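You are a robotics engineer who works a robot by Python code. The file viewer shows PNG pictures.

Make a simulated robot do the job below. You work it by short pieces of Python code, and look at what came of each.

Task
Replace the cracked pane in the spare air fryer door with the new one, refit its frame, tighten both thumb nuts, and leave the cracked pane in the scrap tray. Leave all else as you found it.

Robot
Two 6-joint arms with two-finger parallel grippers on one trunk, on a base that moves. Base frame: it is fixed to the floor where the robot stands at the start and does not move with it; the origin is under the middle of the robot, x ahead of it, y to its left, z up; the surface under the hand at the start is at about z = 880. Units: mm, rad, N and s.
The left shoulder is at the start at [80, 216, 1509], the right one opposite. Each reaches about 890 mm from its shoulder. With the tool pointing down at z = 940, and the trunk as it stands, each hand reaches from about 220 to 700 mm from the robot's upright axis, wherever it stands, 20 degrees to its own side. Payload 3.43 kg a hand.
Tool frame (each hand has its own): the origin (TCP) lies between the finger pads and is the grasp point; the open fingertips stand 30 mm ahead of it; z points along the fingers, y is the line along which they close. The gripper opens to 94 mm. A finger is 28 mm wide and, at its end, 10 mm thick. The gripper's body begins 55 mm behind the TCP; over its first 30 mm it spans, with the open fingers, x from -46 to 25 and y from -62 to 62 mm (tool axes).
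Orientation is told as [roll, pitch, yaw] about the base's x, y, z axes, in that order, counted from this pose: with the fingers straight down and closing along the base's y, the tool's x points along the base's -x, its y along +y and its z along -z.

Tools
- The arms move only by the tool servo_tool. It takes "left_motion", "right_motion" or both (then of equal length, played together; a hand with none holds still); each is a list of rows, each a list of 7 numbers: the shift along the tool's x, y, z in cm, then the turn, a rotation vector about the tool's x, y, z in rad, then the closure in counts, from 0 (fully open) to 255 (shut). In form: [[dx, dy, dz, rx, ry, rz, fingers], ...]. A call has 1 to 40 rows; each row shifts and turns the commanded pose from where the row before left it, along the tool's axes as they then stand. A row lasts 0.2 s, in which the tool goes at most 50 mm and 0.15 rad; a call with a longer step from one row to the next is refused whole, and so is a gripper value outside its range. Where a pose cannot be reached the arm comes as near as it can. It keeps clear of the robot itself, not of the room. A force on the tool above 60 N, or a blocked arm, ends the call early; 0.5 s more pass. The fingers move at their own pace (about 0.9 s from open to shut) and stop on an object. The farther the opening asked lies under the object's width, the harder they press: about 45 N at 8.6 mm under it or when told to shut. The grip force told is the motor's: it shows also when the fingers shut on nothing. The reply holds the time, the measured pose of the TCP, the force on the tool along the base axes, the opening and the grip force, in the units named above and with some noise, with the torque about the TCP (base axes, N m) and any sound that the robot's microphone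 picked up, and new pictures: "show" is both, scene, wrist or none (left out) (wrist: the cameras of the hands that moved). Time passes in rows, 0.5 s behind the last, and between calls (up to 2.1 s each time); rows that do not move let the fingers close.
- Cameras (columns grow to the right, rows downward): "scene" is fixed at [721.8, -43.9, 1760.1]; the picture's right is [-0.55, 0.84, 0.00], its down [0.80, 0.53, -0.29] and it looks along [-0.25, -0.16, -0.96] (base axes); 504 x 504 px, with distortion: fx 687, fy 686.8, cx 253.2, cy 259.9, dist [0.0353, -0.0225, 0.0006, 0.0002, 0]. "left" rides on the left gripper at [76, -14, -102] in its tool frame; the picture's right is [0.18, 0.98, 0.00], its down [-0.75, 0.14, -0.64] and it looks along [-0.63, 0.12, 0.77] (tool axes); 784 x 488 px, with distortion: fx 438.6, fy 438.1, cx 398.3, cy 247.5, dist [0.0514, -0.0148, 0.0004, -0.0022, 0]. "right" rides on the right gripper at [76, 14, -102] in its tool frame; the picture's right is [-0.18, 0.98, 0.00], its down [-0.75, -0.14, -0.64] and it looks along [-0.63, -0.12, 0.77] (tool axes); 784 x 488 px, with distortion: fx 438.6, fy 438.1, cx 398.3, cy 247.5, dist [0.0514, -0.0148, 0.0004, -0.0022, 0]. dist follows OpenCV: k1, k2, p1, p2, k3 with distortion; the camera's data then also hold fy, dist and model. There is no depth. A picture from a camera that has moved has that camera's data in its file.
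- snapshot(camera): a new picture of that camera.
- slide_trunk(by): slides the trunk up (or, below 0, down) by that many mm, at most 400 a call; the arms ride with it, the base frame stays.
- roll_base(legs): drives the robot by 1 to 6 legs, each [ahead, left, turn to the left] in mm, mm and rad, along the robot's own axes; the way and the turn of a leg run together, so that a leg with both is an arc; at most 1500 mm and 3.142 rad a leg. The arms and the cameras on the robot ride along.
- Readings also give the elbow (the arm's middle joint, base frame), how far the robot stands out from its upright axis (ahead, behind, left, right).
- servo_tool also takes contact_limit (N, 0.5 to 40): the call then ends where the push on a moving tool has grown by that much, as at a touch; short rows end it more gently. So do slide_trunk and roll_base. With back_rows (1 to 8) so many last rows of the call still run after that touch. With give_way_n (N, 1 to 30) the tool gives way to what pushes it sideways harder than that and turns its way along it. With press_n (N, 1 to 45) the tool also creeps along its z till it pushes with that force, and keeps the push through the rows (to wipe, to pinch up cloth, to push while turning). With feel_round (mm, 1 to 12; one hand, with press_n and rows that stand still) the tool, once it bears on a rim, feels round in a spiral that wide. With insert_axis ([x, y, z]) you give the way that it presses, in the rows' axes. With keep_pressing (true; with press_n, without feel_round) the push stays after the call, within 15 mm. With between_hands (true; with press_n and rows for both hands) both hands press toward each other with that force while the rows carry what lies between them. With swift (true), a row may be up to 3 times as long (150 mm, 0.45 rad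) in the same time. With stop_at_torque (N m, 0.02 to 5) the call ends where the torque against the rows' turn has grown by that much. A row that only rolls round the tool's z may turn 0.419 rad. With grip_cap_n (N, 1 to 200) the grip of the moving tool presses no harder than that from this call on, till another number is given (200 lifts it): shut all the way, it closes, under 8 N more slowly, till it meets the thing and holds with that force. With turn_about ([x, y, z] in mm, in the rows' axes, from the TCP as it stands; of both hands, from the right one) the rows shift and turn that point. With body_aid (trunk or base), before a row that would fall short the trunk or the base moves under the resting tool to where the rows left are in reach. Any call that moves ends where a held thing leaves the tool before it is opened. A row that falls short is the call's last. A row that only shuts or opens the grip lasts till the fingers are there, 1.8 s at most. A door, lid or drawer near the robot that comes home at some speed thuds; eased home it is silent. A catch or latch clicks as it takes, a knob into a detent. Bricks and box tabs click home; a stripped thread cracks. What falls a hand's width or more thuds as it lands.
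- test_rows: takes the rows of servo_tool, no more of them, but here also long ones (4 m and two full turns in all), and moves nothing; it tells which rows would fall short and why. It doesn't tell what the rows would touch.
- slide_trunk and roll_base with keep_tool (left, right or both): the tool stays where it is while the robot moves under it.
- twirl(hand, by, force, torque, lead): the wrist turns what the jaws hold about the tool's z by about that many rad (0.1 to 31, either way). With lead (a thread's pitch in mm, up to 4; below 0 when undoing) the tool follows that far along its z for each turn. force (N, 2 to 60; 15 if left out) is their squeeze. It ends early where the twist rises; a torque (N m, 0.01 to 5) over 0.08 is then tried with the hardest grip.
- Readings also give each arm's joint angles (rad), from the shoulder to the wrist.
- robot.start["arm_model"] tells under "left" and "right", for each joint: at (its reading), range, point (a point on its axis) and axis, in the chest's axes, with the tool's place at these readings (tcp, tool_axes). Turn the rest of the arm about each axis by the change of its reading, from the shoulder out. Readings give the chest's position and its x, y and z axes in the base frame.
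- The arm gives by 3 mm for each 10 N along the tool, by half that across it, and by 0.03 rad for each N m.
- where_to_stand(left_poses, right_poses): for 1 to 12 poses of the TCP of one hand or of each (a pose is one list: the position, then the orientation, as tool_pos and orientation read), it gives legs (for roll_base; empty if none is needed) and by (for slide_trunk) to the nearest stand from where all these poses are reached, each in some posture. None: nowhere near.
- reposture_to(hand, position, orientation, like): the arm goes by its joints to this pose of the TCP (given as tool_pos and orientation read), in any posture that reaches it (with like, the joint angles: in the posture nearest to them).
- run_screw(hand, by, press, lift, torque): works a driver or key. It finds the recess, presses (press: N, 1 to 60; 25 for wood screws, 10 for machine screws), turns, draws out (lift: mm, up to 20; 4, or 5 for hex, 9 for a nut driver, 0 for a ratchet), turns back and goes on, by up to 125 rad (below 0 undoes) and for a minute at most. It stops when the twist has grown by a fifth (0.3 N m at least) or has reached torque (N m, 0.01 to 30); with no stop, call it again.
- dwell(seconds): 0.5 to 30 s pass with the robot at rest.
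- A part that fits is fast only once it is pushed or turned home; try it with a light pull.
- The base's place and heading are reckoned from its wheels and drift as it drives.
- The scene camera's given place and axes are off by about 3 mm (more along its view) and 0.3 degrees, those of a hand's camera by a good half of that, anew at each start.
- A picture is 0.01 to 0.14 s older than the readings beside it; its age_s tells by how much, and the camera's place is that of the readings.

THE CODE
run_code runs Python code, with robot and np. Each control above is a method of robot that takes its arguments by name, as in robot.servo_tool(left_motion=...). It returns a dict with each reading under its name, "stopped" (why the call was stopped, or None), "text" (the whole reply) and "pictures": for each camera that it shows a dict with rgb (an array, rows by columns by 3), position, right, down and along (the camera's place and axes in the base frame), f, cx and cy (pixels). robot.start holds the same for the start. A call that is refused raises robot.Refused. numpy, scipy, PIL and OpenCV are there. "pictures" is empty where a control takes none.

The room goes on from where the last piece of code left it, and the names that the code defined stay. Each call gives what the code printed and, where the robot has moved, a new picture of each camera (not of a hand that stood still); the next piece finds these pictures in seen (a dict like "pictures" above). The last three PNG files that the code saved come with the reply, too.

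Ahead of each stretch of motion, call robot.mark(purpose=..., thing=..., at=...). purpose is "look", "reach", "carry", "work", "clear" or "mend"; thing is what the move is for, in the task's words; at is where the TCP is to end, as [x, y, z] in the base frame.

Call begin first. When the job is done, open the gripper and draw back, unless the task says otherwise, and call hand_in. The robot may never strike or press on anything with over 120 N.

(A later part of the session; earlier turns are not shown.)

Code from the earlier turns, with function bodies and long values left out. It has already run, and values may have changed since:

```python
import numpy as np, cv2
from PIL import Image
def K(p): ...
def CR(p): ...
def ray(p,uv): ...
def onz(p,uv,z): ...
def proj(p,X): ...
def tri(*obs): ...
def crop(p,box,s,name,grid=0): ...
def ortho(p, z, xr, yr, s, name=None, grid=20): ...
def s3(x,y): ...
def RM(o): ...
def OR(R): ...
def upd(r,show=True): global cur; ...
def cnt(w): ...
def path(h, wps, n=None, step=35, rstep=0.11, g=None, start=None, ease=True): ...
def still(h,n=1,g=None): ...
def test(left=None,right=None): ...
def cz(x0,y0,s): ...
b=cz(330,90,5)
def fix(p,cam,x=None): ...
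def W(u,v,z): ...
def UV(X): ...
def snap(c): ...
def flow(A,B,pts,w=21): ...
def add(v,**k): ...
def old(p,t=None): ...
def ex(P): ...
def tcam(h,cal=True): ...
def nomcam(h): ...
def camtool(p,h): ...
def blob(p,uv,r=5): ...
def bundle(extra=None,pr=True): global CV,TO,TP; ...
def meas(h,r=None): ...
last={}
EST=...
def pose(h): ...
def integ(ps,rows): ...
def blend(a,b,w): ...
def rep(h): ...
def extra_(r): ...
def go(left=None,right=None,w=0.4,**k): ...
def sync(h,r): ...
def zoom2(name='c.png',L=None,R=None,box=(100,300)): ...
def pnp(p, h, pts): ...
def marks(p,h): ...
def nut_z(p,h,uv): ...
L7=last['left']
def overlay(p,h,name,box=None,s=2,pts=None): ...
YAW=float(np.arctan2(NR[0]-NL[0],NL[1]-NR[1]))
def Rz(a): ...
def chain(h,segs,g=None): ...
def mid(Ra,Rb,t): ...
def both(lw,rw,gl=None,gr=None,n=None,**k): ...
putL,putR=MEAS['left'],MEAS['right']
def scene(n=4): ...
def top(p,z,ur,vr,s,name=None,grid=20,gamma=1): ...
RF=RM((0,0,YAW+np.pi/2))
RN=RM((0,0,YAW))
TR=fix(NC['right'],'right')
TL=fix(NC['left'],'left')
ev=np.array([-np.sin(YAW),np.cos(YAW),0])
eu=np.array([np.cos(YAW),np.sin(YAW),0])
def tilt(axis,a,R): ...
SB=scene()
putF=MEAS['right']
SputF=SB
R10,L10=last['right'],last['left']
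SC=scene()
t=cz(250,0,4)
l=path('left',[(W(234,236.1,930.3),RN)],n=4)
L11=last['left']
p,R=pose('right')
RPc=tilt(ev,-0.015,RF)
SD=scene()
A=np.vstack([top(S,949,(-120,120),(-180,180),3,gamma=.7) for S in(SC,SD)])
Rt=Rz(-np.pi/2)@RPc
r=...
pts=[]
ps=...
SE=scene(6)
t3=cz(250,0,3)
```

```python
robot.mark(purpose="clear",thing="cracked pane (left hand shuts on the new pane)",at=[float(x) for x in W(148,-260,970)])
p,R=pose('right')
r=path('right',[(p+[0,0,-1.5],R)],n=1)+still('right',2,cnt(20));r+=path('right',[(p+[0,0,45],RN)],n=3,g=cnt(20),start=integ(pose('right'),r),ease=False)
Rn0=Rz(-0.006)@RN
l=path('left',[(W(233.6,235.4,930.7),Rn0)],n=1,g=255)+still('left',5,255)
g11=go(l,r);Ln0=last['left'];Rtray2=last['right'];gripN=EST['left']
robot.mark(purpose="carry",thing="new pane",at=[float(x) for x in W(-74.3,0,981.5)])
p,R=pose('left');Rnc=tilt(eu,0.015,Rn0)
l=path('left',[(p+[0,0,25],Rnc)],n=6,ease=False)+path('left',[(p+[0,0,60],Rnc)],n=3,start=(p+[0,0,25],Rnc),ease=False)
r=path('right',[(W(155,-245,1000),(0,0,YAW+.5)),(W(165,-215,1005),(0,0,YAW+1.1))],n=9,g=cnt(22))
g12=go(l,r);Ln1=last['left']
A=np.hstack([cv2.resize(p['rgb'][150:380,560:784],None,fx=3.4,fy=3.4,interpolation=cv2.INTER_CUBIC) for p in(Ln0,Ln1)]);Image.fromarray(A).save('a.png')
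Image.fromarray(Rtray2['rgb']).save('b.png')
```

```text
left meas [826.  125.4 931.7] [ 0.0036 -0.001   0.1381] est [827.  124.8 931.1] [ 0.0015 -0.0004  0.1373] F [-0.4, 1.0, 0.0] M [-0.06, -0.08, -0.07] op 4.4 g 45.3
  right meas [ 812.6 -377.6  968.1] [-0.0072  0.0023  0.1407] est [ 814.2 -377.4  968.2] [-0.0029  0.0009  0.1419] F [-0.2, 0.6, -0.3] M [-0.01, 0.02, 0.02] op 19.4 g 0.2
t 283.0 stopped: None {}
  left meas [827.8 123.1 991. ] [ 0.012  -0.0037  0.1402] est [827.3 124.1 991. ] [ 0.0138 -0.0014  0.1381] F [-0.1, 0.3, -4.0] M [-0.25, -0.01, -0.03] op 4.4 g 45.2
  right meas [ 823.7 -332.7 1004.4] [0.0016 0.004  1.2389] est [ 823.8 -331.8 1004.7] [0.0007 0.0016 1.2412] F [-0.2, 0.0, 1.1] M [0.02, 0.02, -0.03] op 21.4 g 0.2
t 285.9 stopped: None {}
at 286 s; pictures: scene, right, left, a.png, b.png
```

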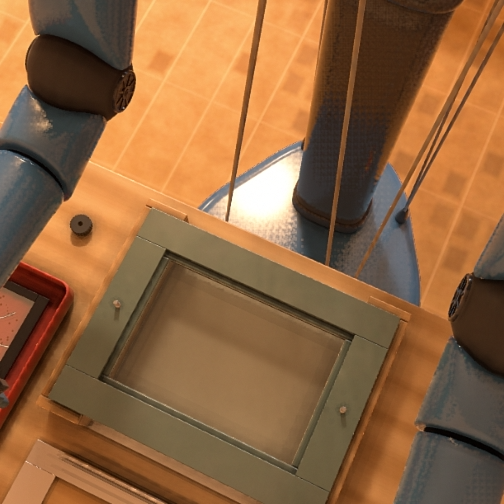

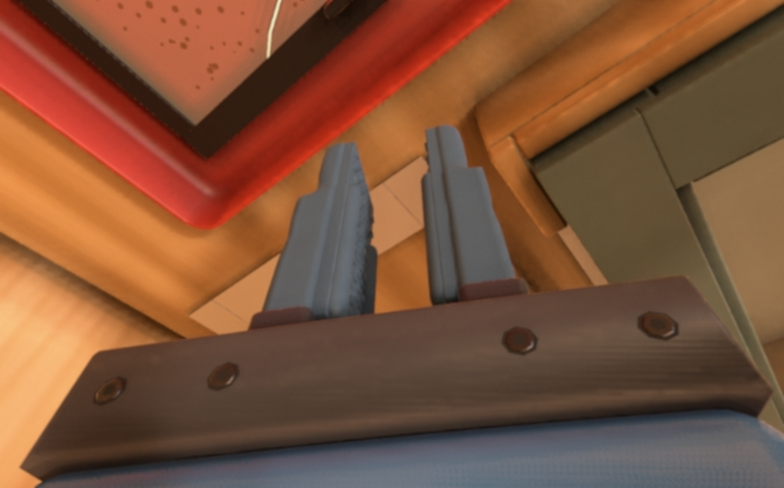

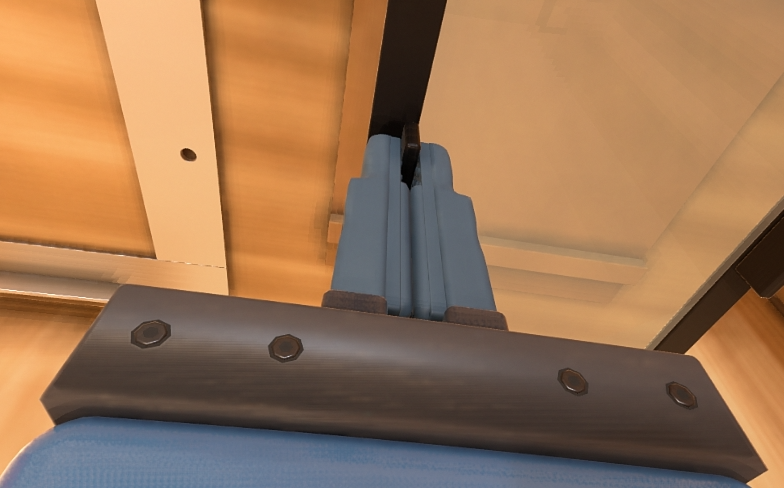

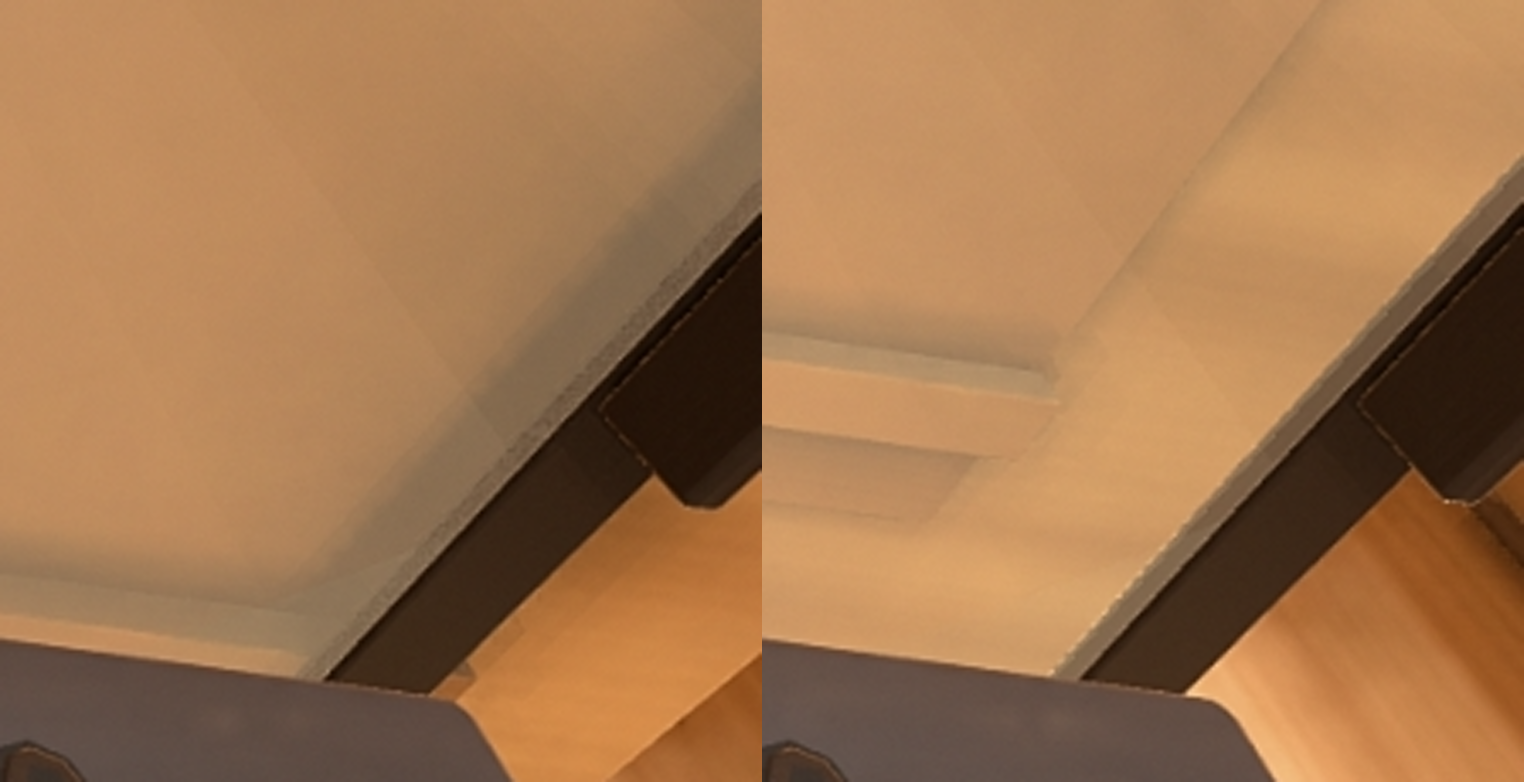

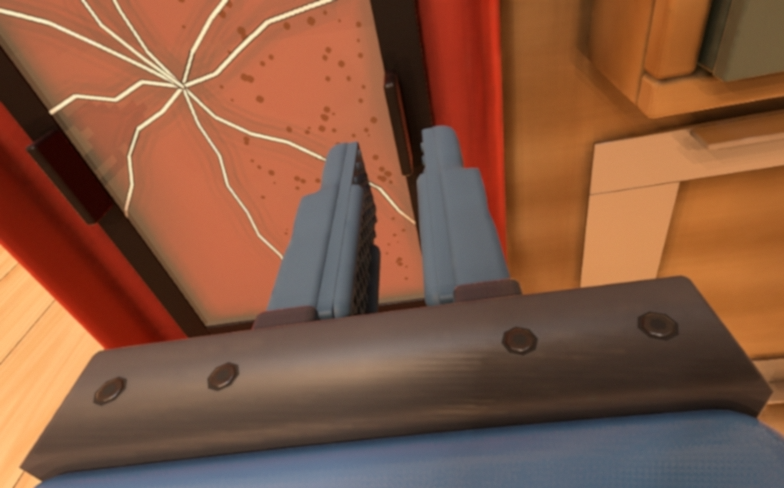

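```python
Rd=Rz(-np.pi/2+0.006)@Rnc
l=path('left',[(W(222,228,1014),Rz(-.03)@Rnc),(W(100,135,1027),Rz(-.7)@Rnc),(W(-52,17,1022),Rz(-1.47)@Rnc),(W(-74.3,0,1005),Rd),(W(-74.3,0,995),Rd)],n=22)
ps=pose('left');pts=[]
for x in l: ps=integ(ps,[x]);pts.append([*UV(ps[0]),round(OR(ps[1])[2]-YAW,2)])
print(np.array(pts));tt=test(l,None)
assert 'every row' in tt['text']
g13=go(l,None);Ln2=last['left'];Rn2=snap('right');SF=scene()
top(SF,963,(-135,135),(-180,180),4.2,'a.png',gamma=.7);crop(Rn2,(560,60,784,330),4,'b.png',20)
```

```text
[[ 228.1   232.   1004.5    -0.02]
 [ 216.7   224.3  1015.6    -0.07]
 [ 204.    215.3  1018.7    -0.15]
 [ 190.5   205.2  1021.2    -0.23]
 [ 176.2   194.4  1023.2    -0.31]
 [ 161.4   182.9  1024.7    -0.39]
 [ 146.3   171.1  1025.8    -0.47]
 [ 131.    159.1  1026.5    -0.54]
 [ 115.7   147.2  1026.9    -0.62]
 [ 100.6   135.5  1027.     -0.7 ]
 [  85.7   123.9  1027.     -0.78]
 [  70.6   112.3  1026.9    -0.86]
 [  55.4   100.5  1026.7    -0.94]
 [  40.1    88.5  1026.4    -1.02]
 [  24.6    76.5  1026.     -1.1 ]
 [   9.     64.3  1025.5    -1.18]
 [  -6.8    52.   1024.8    -1.26]
 [ -22.7    39.6  1024.     -1.33]
 [ -38.9    27.1  1023.     -1.41]
 [ -55.8    14.1  1021.2    -1.49]
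 [ -74.      0.2  1006.9    -1.56]
 [ -74.3     0.    995.     -1.57]]
every row is in reach
  left meas [ 555.1 -151.5  995.1] [ 0.0068  0.0074 -1.4261] est [ 555.9 -152.1  995.1] [ 0.0117  0.003  -1.4273] F [-0.1, 0.1, -3.6] M [-0.06, 0.23, -0.01] op 4.4 g 44.8
t 290.8 stopped: None {}
at 291 s; pictures: scene, left, a.png, b.png
```

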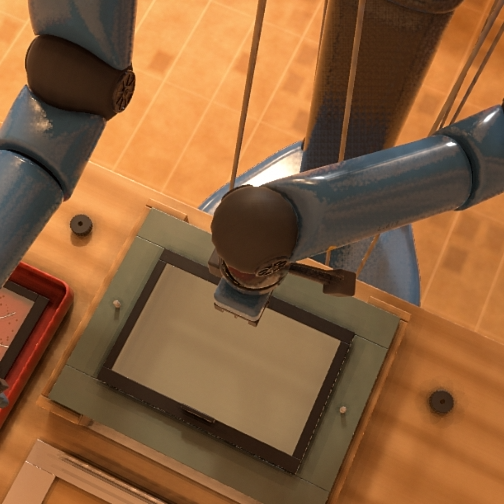

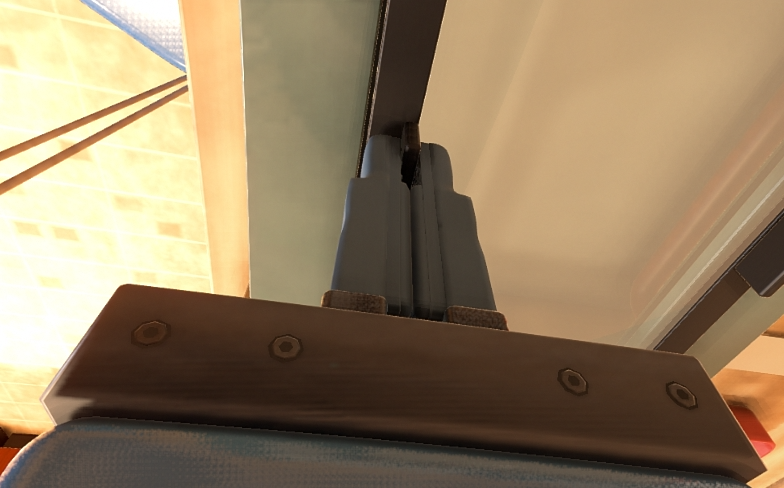

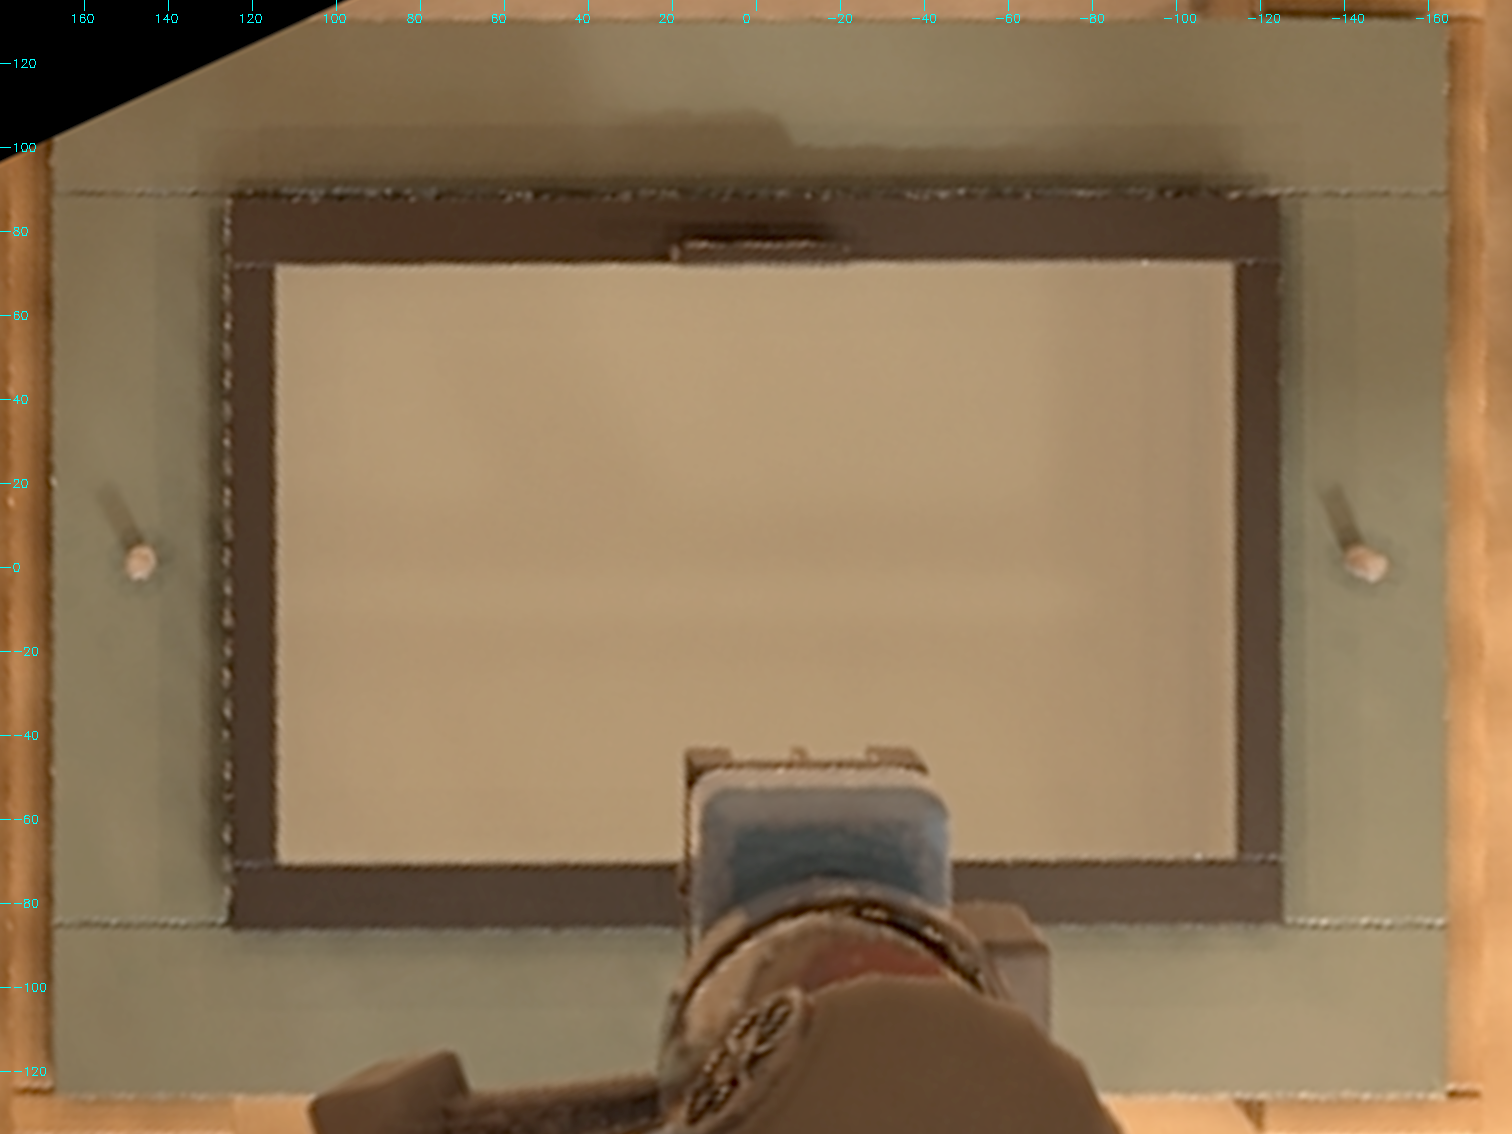

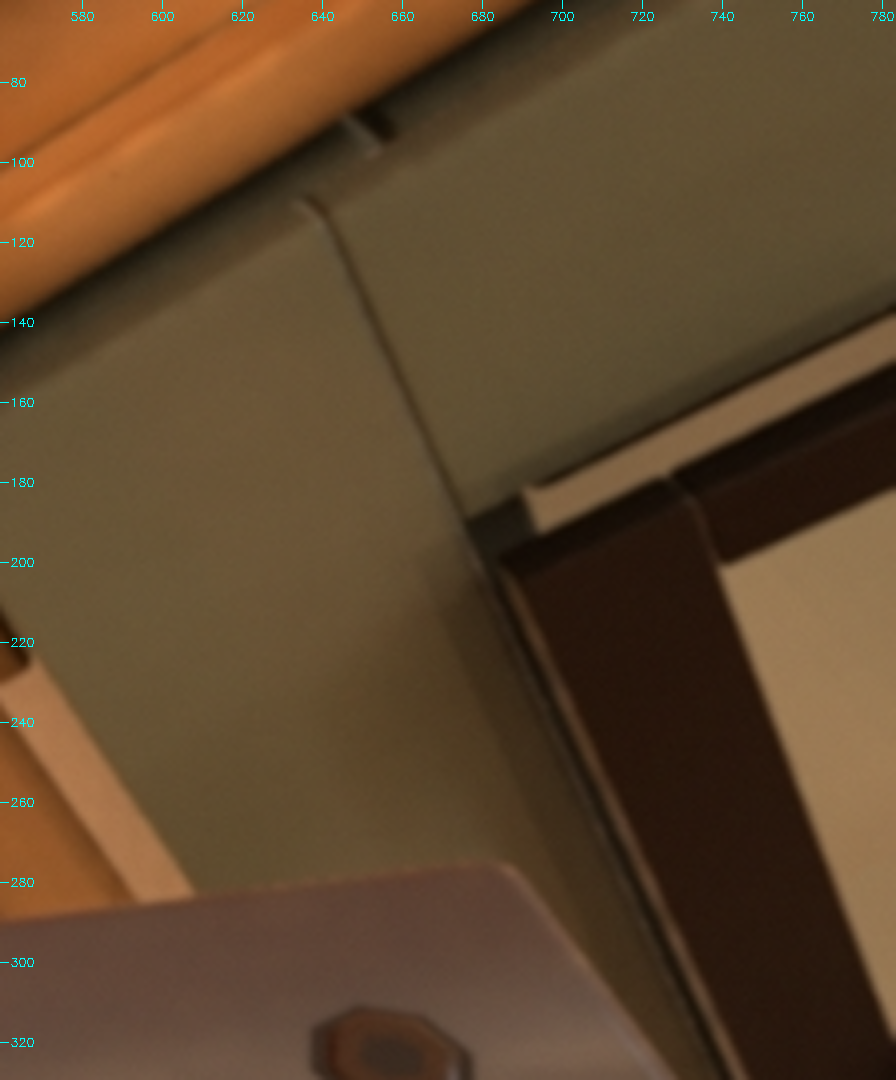

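```python
from scipy.ndimage import gaussian_filter1d
def edge(p,z,axis,c,spans,w=4,sign=None,s=8):
    # subpixel place of an edge near u=c (axis 'u') or v=c, averaged over each span
    out=[]
    for a0,a1 in spans:
        im=(top(p,z,(c-w,c+w),(a0,a1),s,grid=0) if axis=='u' else top(p,z,(a0,a1),(c-w,c+w),s,grid=0).transpose(1,0,2)).astype(float).sum(2).mean(1)
        g=np.gradient(gaussian_filter1d(im,1.5,mode='nearest'));g=np.abs(g) if sign is None else g*sign
        i=g.argmax();k=np.clip(g-0.6*g[i],0,None);k[np.abs(np.arange(len(g))-i)>1.5*s]=0
        out.append(c+w-(k*np.arange(len(g))).sum()/k.sum()/s)
    return np.round(out,2)
def pane(p,z):
    e=dict(far=edge(p,z,'u',72,[(45,105),(-105,-45)]),near=edge(p,z,'u',-71,[(55,105),(-105,-70)]),left=edge(p,z,'v',114.5,[(15,60),(-60,-15)]),right=edge(p,z,'v',-114.5,[(15,60),(-60,-15)]))
    cu=(e['far'].mean()+e['near'].mean())/2;cv=(e['left'].mean()+e['right'].mean())/2
    yaw=np.mean([-(e['far'][0]-e['far'][1])/150,-(e['near'][0]-e['near'][1])/167])
    print({k:v.tolist() for k,v in e.items()},'centre',round(cu,2),round(cv,2),'size',round(e['far'].mean()-e['near'].mean(),2),round(e['left'].mean()-e['right'].mean(),2),'yaw',round(yaw,4))
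pane(SC,949.5);pane(SB,949.5) if 0 else None
for z in(962,963,964):pane(SF,z)
print('recess',edge(SE,950,'u',88.3,[(45,105),(-105,-45)],w=2.5),edge(SE,950,'u',-88,[(45,105),(-105,-45)],w=3),edge(SE,950,'v',126.5,[(15,60),(-60,-15)],w=3),edge(SE,950,'v',-126.5,[(15,60),(-60,-15)],w=3))
k=cz(560,60,4);q=fix(Rn2,'right')
print('glass corner fr',UV(tri((q,k(724,568)),(SF,proj(SF,W(73,-113.6,963))[0]))[0]),'recess corner',UV(onz(q,k(464,524),950)),'rim corner',[UV(onz(q,k(510,575),z)) for z in(961,963,965)])
```

```text
{'far': [71.97, 71.97], 'near': [-70.78, -70.93], 'left': [114.8, 114.8], 'right': [-114.11, -114.16]} centre 0.56 0.33 size 142.82 228.94 yaw -0.0004
{'far': [72.06, 72.94], 'near': [-70.72, -69.78], 'left': [114.45, 114.2], 'right': [-114.06, -114.33]} centre 1.12 0.07 size 142.75 228.52 yaw 0.0057
{'far': [72.1, 72.98], 'near': [-70.5, -69.56], 'left': [114.41, 114.16], 'right': [-113.82, -114.08]} centre 1.25 0.17 size 142.57 228.24 yaw 0.0057
{'far': [72.15, 73.02], 'near': [-70.27, -69.33], 'left': [114.37, 114.11], 'right': [-113.57, -113.84]} centre 1.39 0.27 size 142.38 227.94 yaw 0.0057
recess [88.67 88.66] [-88.24 -88.31] [126.51 126.71] [-126.5  -126.75]
glass corner fr [  71.6 -115.1  957.8] recess corner [  87.3 -128.7  950. ] rim corner [array([  87.7, -130.3,  961. ]), array([  88.1, -132.4,  963. ]), array([  88.5, -134.4,  965. ])]
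at 291 s; pictures: none, as the robot has not moved
```

```python
p,R=pose('left')
R2_=tilt(ev,-0.003,tilt(eu,-0.005,Rz(-0.005)@R));p2=p-0.6*eu+0.45*ev
l=chain('left',[dict(wps=[(p2+[0,0,-3],R2_)],n=2,ease=False),dict(wps=[(np.r_[p2[:2],978],R2_)],n=9,ease=False)])
g14=go(l,None,contact_limit=3);SG=scene();Rn3=snap('right')
pane(SG,950);top(SG,950,(-135,135),(-180,180),4.2,'a.png',gamma=.7);crop(Rn3,(560,60,784,330),3,'b.png',20)
```

```text
left meas [ 555.7 -151.9  982.7] [ 0.0165 -0.0033 -1.431 ] est [ 555.7 -151.9  982.7] [ 0.0165 -0.0033 -1.431 ] F [0.0, 0.9, -2.4] M [-0.06, 0.28, 0.11] op 4.4 g 44.9
t 293.2 stopped: stopped in row 10 (left hand): the force on the tool changed by as much as was asked; the commanded pose now lies on the row's line, as far along as the tool got {'stopped in row 10 (left hand)': "the force on the tool changed by as much as was asked; the commanded pose now lies on the row's line, as far along as the tool got"}
{'far': [71.93, 71.99], 'near': [-70.59, -70.89], 'left': [113.82, 113.91], 'right': [-115.04, -114.85]} centre 0.61 -0.54 size 142.7 228.81 yaw -0.0007
at 293 s; pictures: scene, left, a.png, b.png
```

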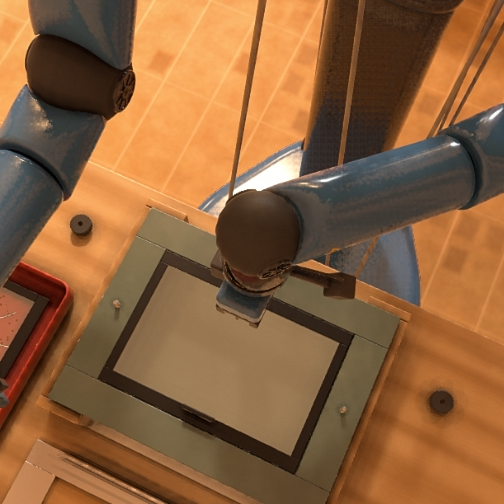

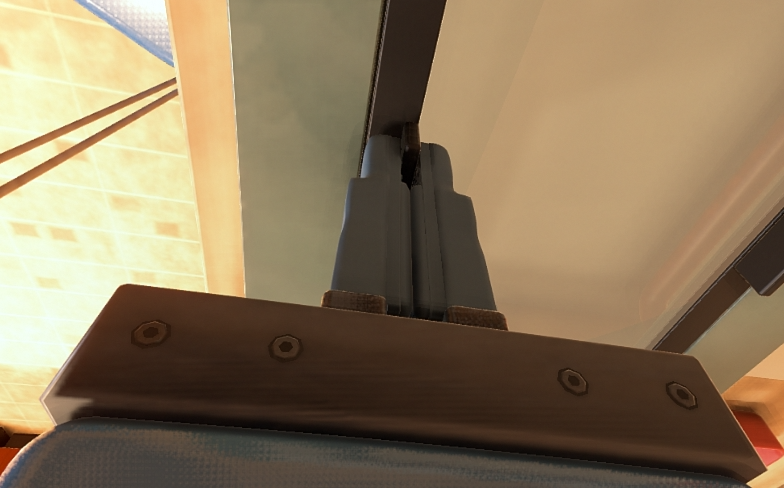

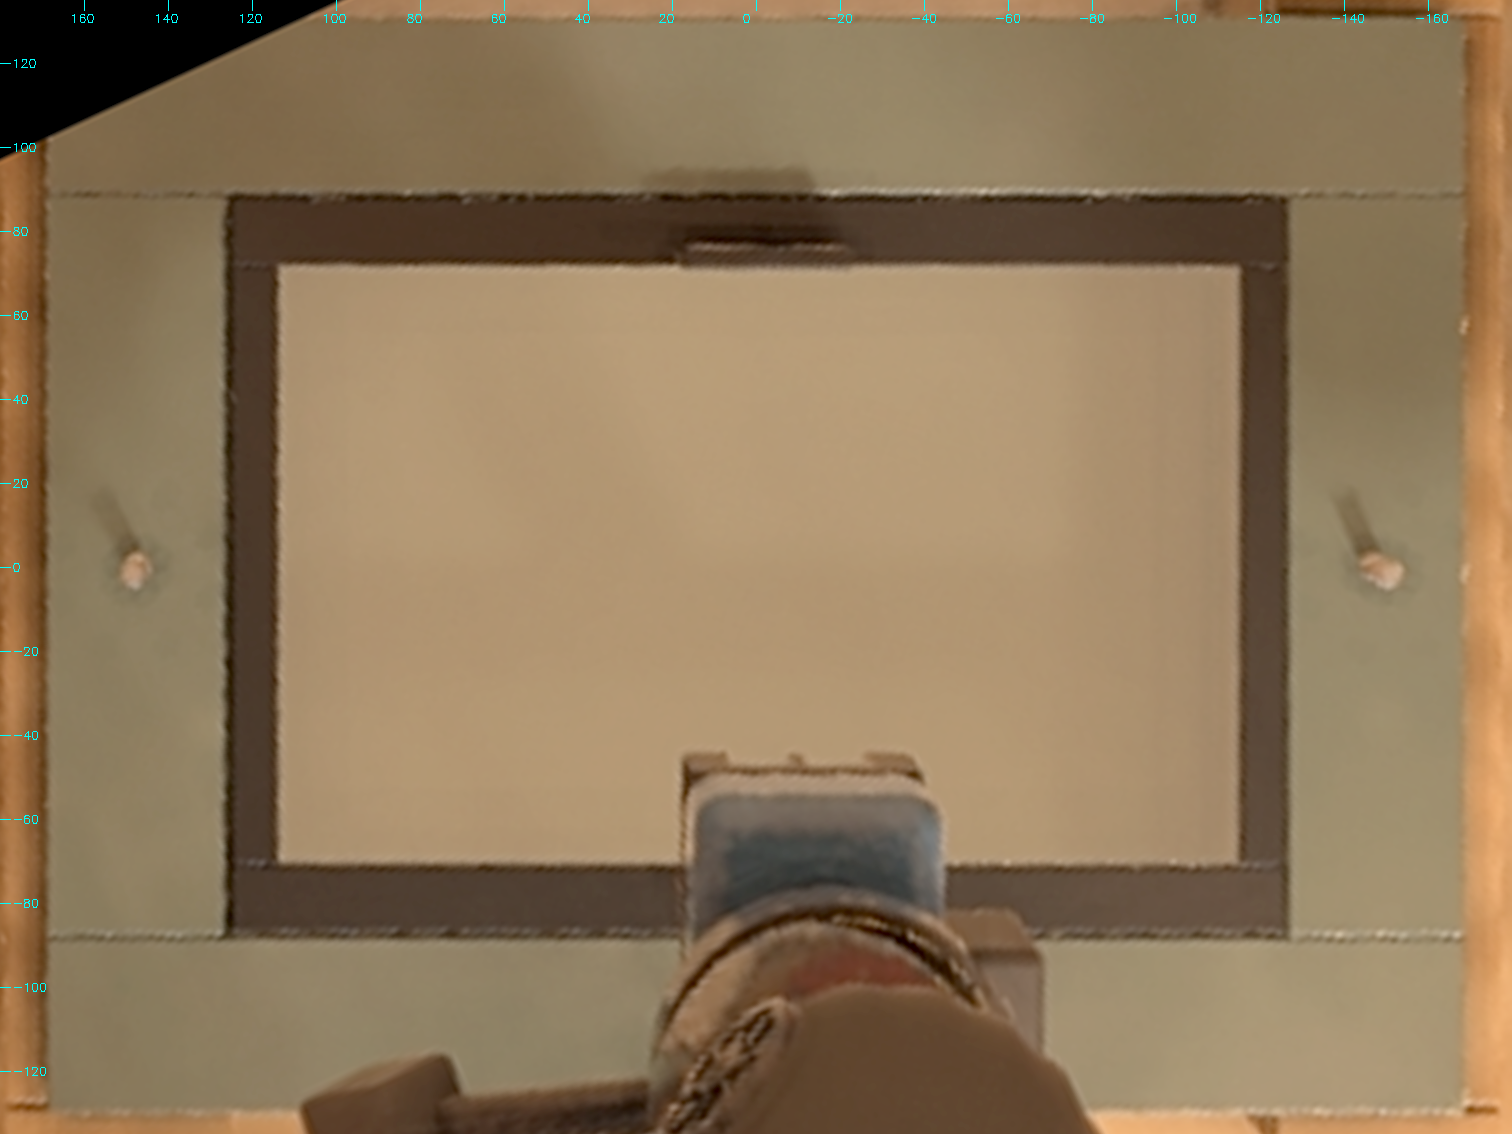

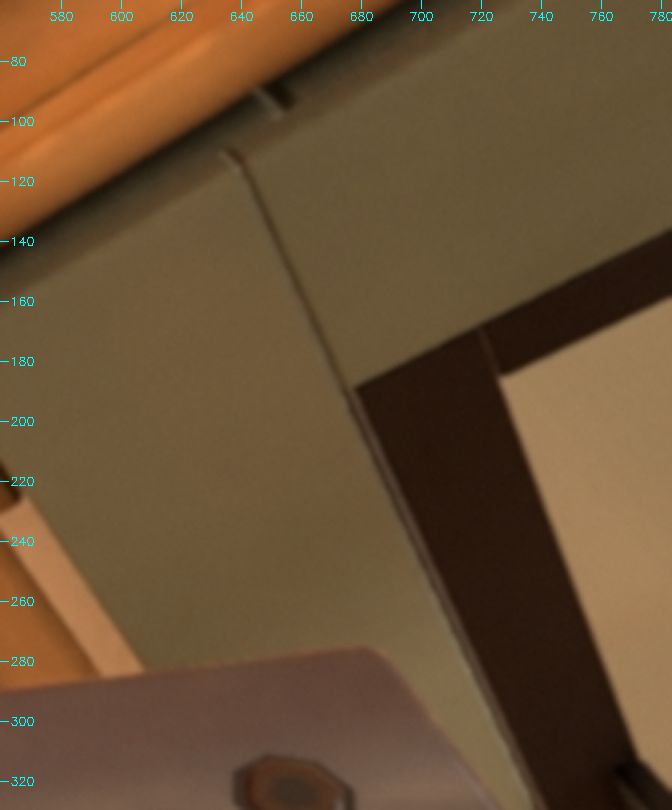

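```python
def darkc(p,X,r=14):
    u,v=proj(p,X)[0];x,y=int(round(u)),int(round(v));g=p['rgb'][y-r-4:y+r+5,x-r-4:x+r+5,0].astype(float)
    w=np.clip((np.percentile(g,80)*.72-g)/25,0,1);Y,X_=np.mgrid[-r-4:r+5,-r-4:r+5];return (x+(w*X_).sum()/w.sum(),y+(w*Y).sum()/w.sum())
nL=putL[0]+putL[1]@[0,0,24];nR=putR[0]+putR[1]@[0,0,24]
print(nL.round(1),onz(SE,darkc(SE,nL),890).round(1),nR.round(1),onz(SE,darkc(SE,nR),890).round(1))
robot.mark(purpose="clear",thing="new pane",at=[float(x) for x in W(-74.3,0,1012)])
p,R=pose('left')
l=path('left',[(p+[0,0,-0.7],R)],n=1)+still('left',2,cnt(20));l+=path('left',[(p+[0,0,28],RM((0,0,YAW-np.pi/2)))],n=2,g=cnt(20),start=integ(pose('left'),l),ease=False)
g15=go(l,None);SH=scene();pane(SH,949.5);Lseat=last['left'];Rn4=snap('right')
l=path('left',[(W(-74,60,1020),(0,0,YAW-1.2)),(W(-71,225,1012),(0,0,YAW-.35)),(np.r_[nL[:2],965],RN),(np.r_[nL[:2],930],RN)],n=18,g=cnt(44))
r=path('right',[(W(176,-100,1000),RF),(np.r_[putF[0][:2],965],RF),(np.r_[putF[0][:2],914.2],RF)],n=18,g=cnt(22))
tt=test(l,r);assert 'every row' in tt['text']
robot.mark(purpose="reach",thing="frame (right hand) and left thumb nut (left hand)",at=[float(putF[0][0]),float(putF[0][1]),914.2])
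g16=go(l,r);R12,L12=last['right'],last['left'];crop(R12,(250,0,530,330),3,'a.png',20);crop(L12,(300,80,500,260),4,'b.png',20)
top(SH,950,(-135,135),(-180,180),3,'c.png',gamma=.7)
```

```text
[524.4 105.  888.7] [533.7 107.5 890. ] [ 583.6 -411.6  889.6] [ 588.  -408.6  890. ]
  left meas [ 555.7 -152.1 1012.2] [ 0.0029  0.     -1.4331] est [ 555.7 -152.  1011.3] [ 0.0012  0.     -1.4301] F [-0.4, 0.0, 0.7] M [-0.01, -0.03, 0.01] op 19.6 g 0.0
t 295.1 stopped: None {}
{'far': [72.2, 72.4], 'near': [-70.39, -70.45], 'left': [113.77, 113.74], 'right': [-115.23, -115.15]} centre 0.94 -0.72 size 142.72 228.94 yaw 0.0005
every row is in reach
  left meas [525.3 104.8 928.6] [-0.0004  0.002   0.1431] est [524.8 104.9 929.4] [-0.0002  0.0008  0.1429] F [0.1, -0.5, -0.1] M [0.02, 0.01, -0.02] op 43.3 g 0.1
  right meas [ 810.4 -130.   914. ] [0.0012 0.0029 1.7061] est [ 809.8 -130.4  914.1] [0.0005 0.0012 1.7105] F [-0.6, -0.5, 0.7] M [0.04, 0.05, 0.02] op 21.4 g 0.1
t 299.4 stopped: None {}
at 299 s; pictures: scene, right, left, a.png, b.png, c.png
```

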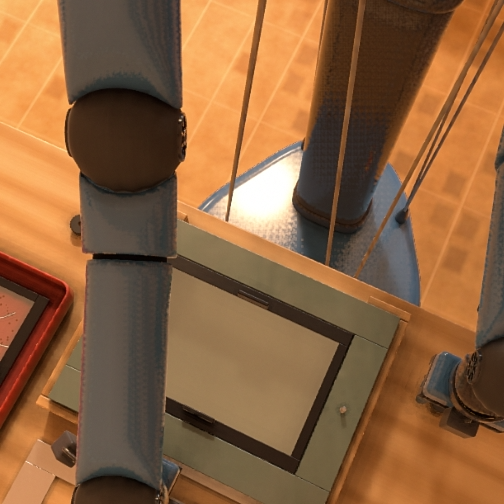

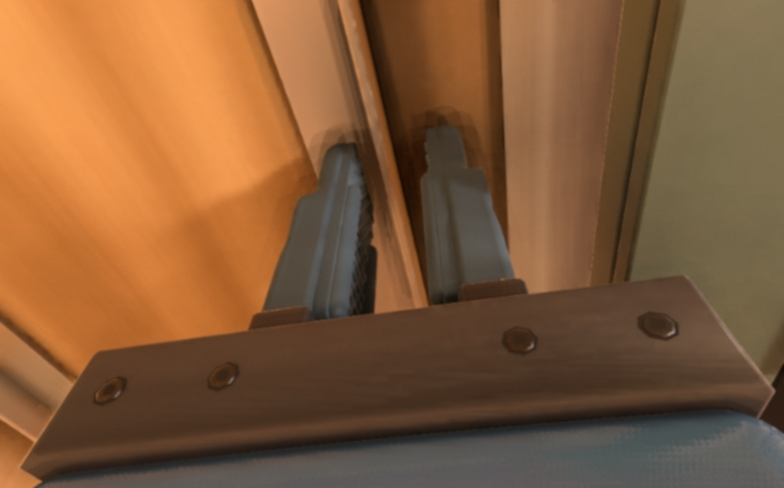

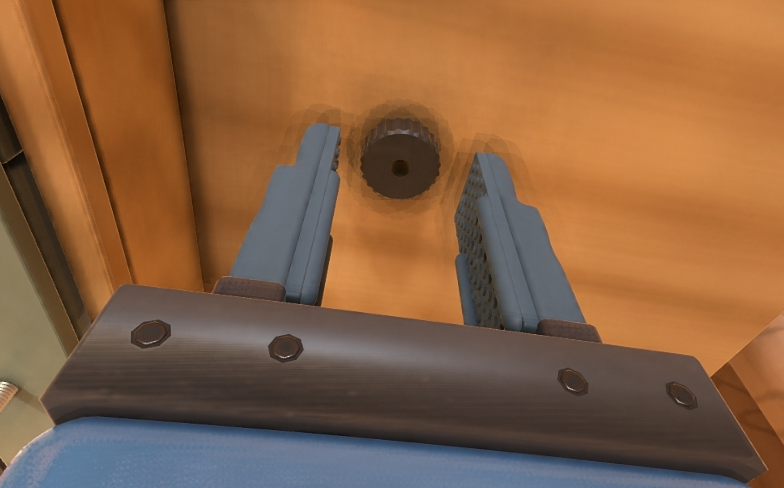

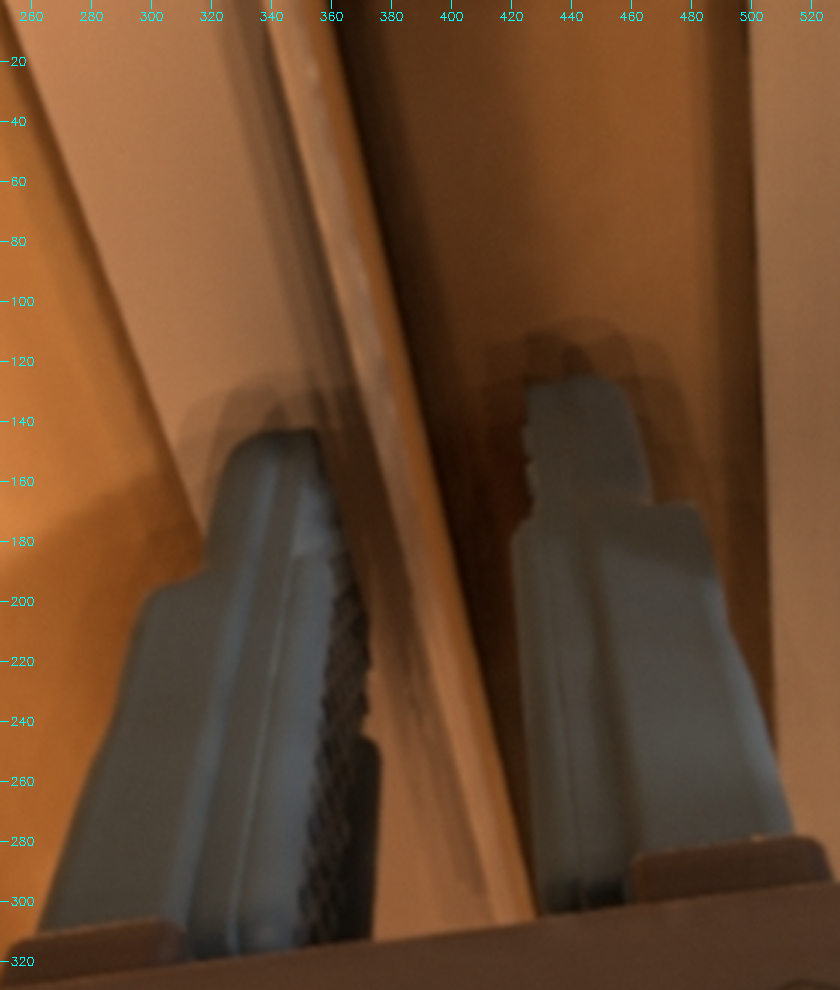

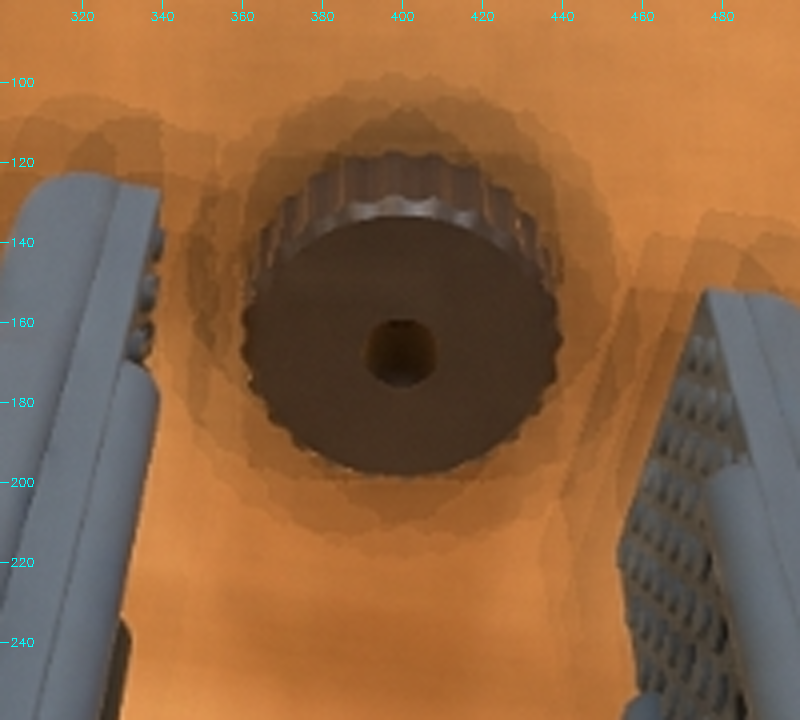

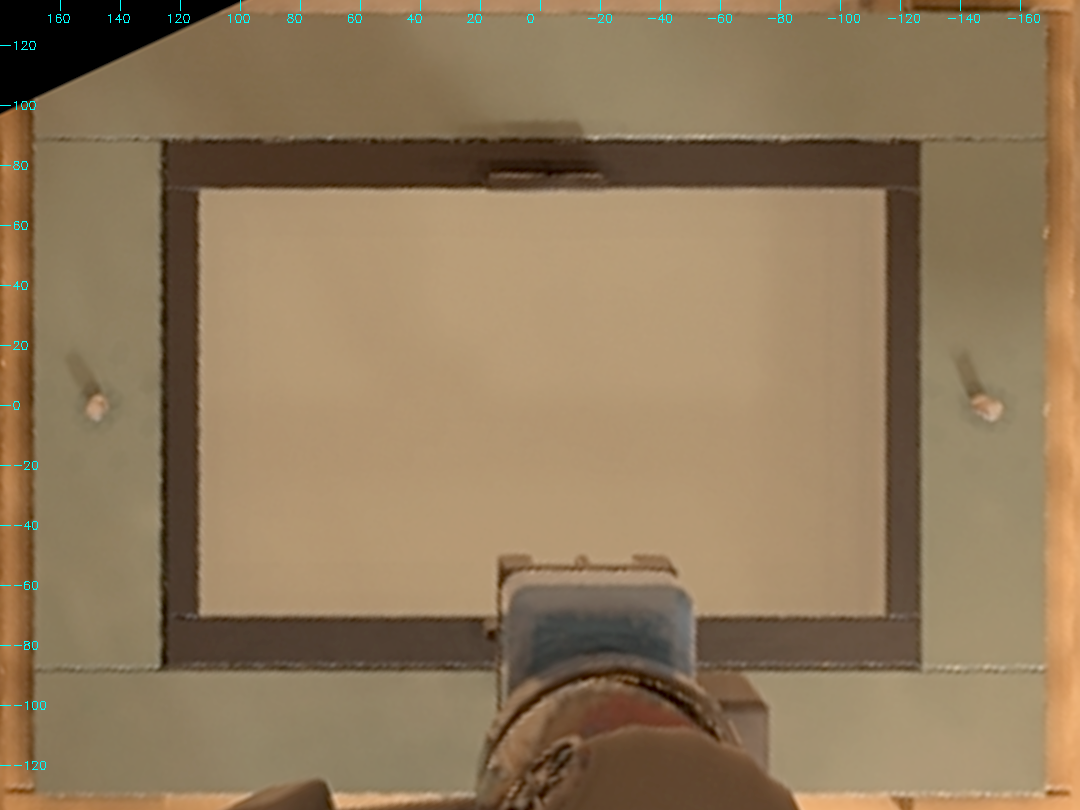

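```python
nb=onz(fix(L12,'left'),cz(300,80,4)(401,352),894);print(nb.round(1),nL.round(1))
print('rib',[onz(TR,uv,16).round(1) for uv in(t3(293,15),t3(385,400),t3(508,900))])
p,R=pose('right')
r=path('right',[(p+1.3*eu,Rz(0.004)@R)],n=2,ease=False)+still('right',3,255)
l=path('left',[(np.r_[nb[:2]*.7+nL[:2]*.3,913.3],RN)],n=2,ease=False,g=cnt(38))+still('left',3,255)
g17=go(l,r);Rg3=last['right'];gripF2=EST['right'];SI=scene();L13=last['left']
print('nut in tool',onz(TL,blob(L13,(402,195),12),19).round(1),blob(L13,(402,195),12))
A=np.hstack([top(S,882,(150,260),(-200,-80),5,gamma=.8) for S in(SputF,SI)]);Image.fromarray(A).save('a.png')
zoom2('b.png',L13,dict(rgb=np.roll(L7['rgb'],10,1)))
```

```text
[524.6 104.4 894. ] [524.4 105.  888.7]
rib [array([54.7, -1.8, 16. ]), array([21.8, -1.6, 16. ]), array([-49.1,  -0.7,  16. ])]
  left meas [523.7 103.4 913.7] [0.0013 0.0022 0.141 ] est [524.2 104.1 913.4] [0.0005 0.0009 0.142 ] F [0.0, 0.1, 0.2] M [0.0, 0.03, 0.01] op 26.5 g 45.4
  right meas [ 811.2 -131.4  913.9] [0.0021 0.0037 1.7159] est [ 811.2 -130.7  914. ] [0.0011 0.0022 1.7151] F [-0.6, -0.4, 0.8] M [0.04, -0.06, 0.03] op 2.6 g 44.2
t 301.2 stopped: None {'left_mean force': [-0.11, -0.22, -0.7], 'right_mean force': [0.36, 0.0, 0.36]}
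nut in tool [ 1.5 -0.1 19. ] (np.float64(401.66990946632785), np.float64(189.33267153748412))
at 301 s; pictures: scene, right, left, a.png, b.png
```

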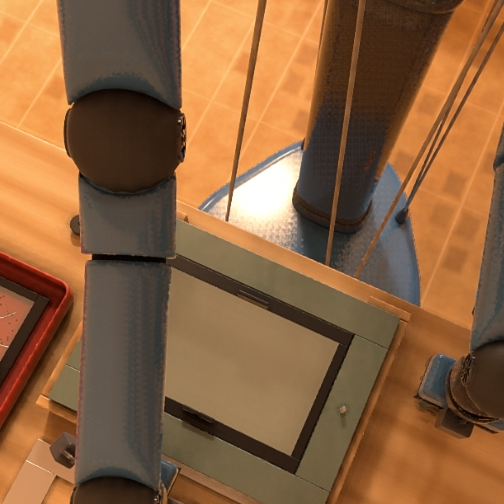

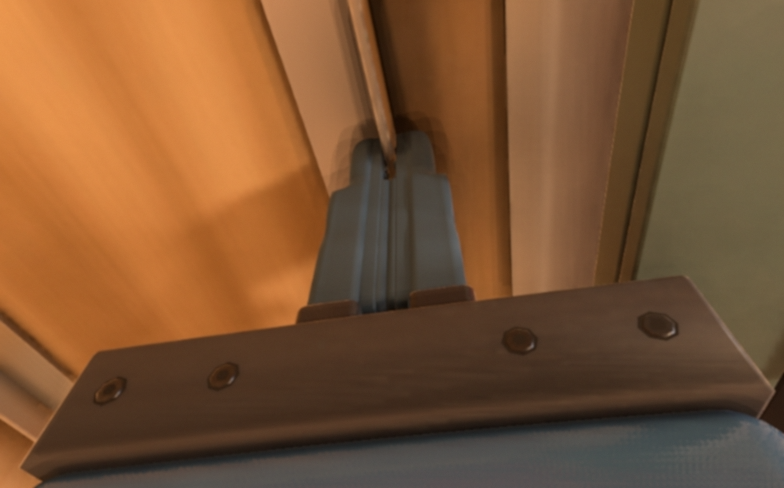

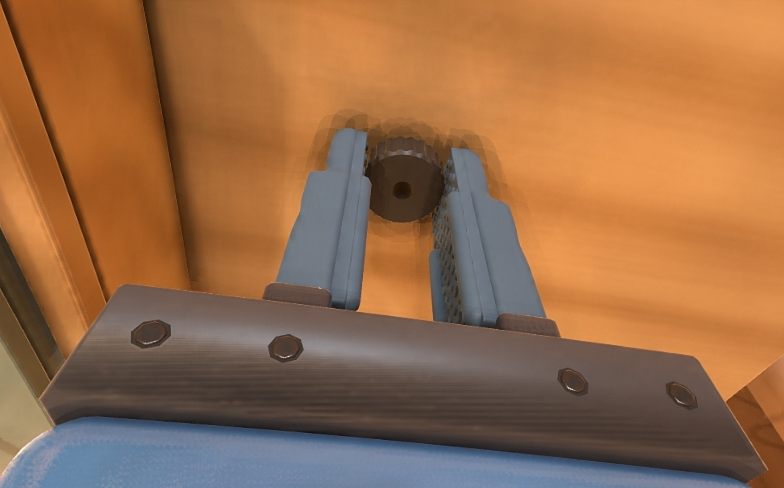

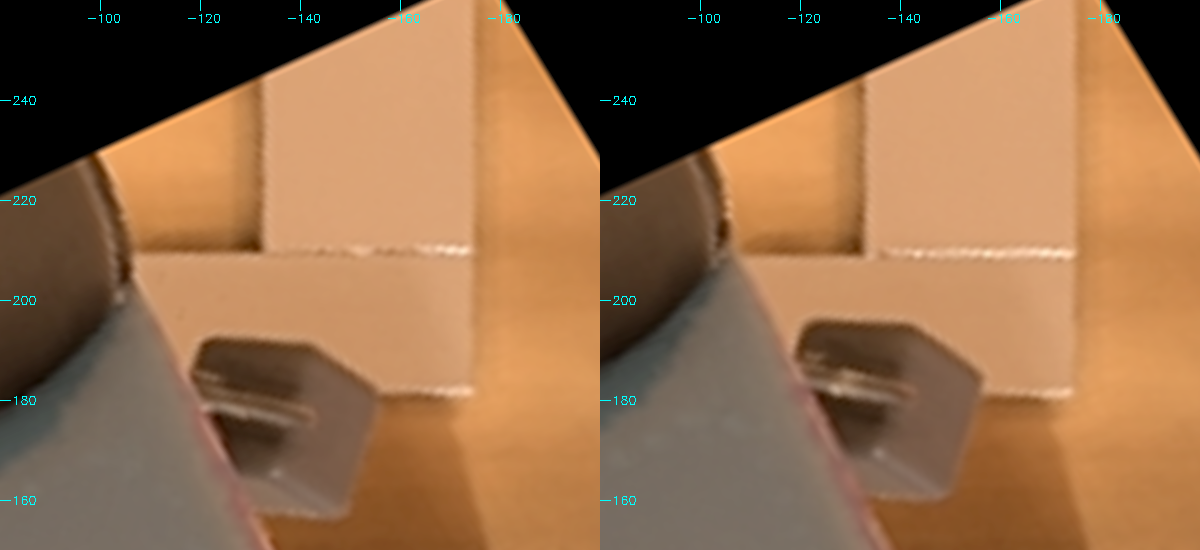

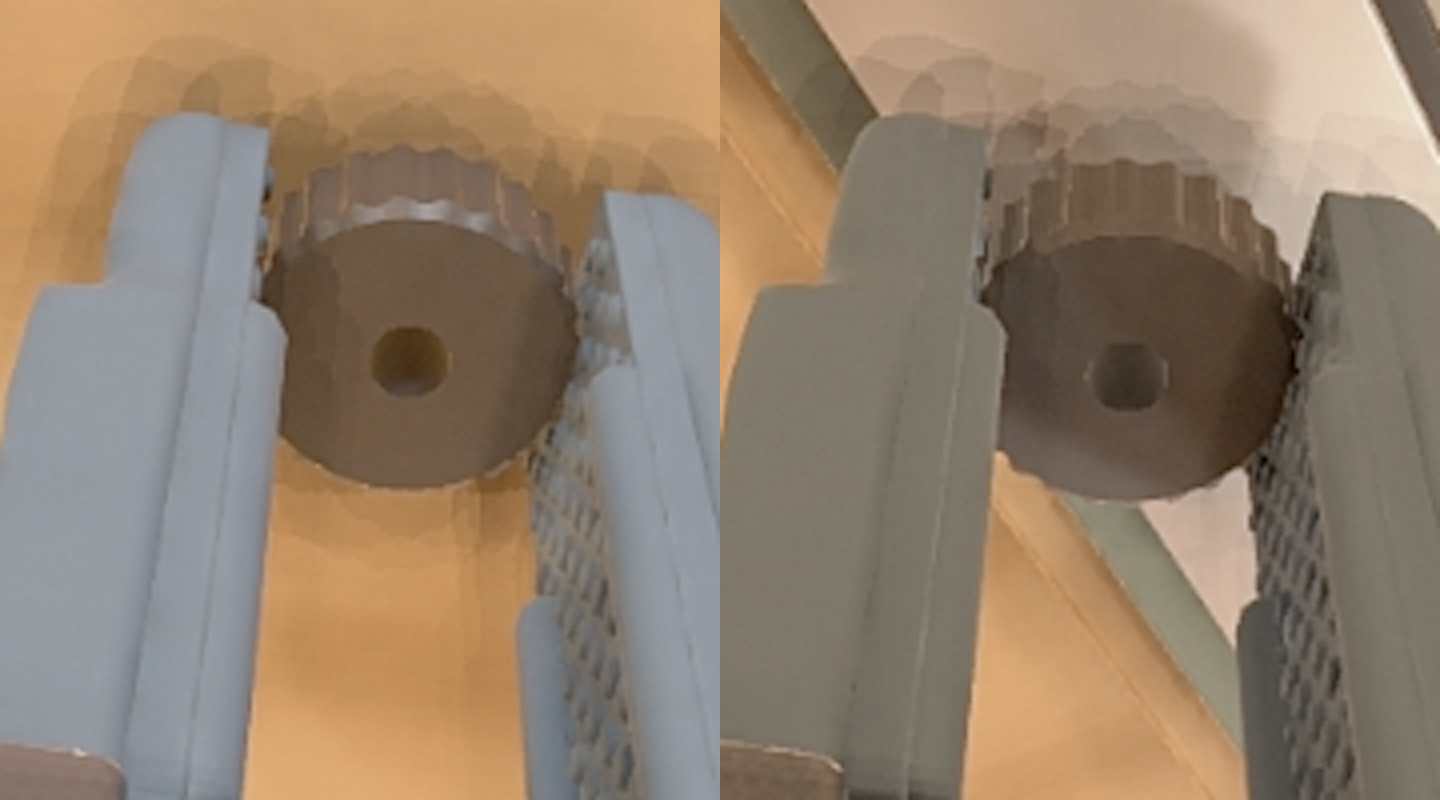

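```python
robot.mark(purpose="carry",thing="frame onto its studs (left hand brings its nut)",at=[float(x) for x in W(-106.9,0,984)])
p,R=pose('right');RFc=tilt(ev,-0.016,RF)
r=chain('right',[dict(wps=[(p+[0,0,8],RFc)],n=2,ease=False),dict(wps=[(W(180,-15,965),RFc),(W(170,-15,1005),RFc),(W(120,-12,1022),RFc),(W(-50,-2,1024),RFc),(W(-100,0,1018),RFc),(W(-106.9,0,1003),RFc)],n=20)])
p,R=pose('left')
l=path('left',[(p+[0,0,50],R),(W(-45,252,1005),R),(W(0,235,1015),R)],n=len(r))
tt=test(l,r);assert 'every row' in tt['text']
g18=go(l,r);SJ=scene();L14=last['left'];R14=last['right']
top(SJ,971,(-135,135),(-180,180),4.2,'a.png',gamma=.8);crop(L14,(60,20,340,260),4,'b.png',20)
```

```text
every row is in reach
  left meas [ 597.4   91.1 1015.6] [-0.0011  0.0021  0.1414] est [ 596.9   90.9 1015.2] [-0.0001  0.0014  0.1417] F [0.5, -0.3, 1.3] M [0.04, -0.02, 0.02] op 26.5 g 45.6
  right meas [ 524.5 -158.5 1003.1] [-0.0127 -0.0054  1.7166] est [ 524.3 -157.7 1003. ] [-0.0147 -0.0022  1.7147] F [-0.4, -0.5, -1.9] M [-0.08, 0.33, 0.0] op 2.6 g 44.7
t 306.3 stopped: None {}
at 306 s; pictures: scene, right, left, a.png, b.png
```

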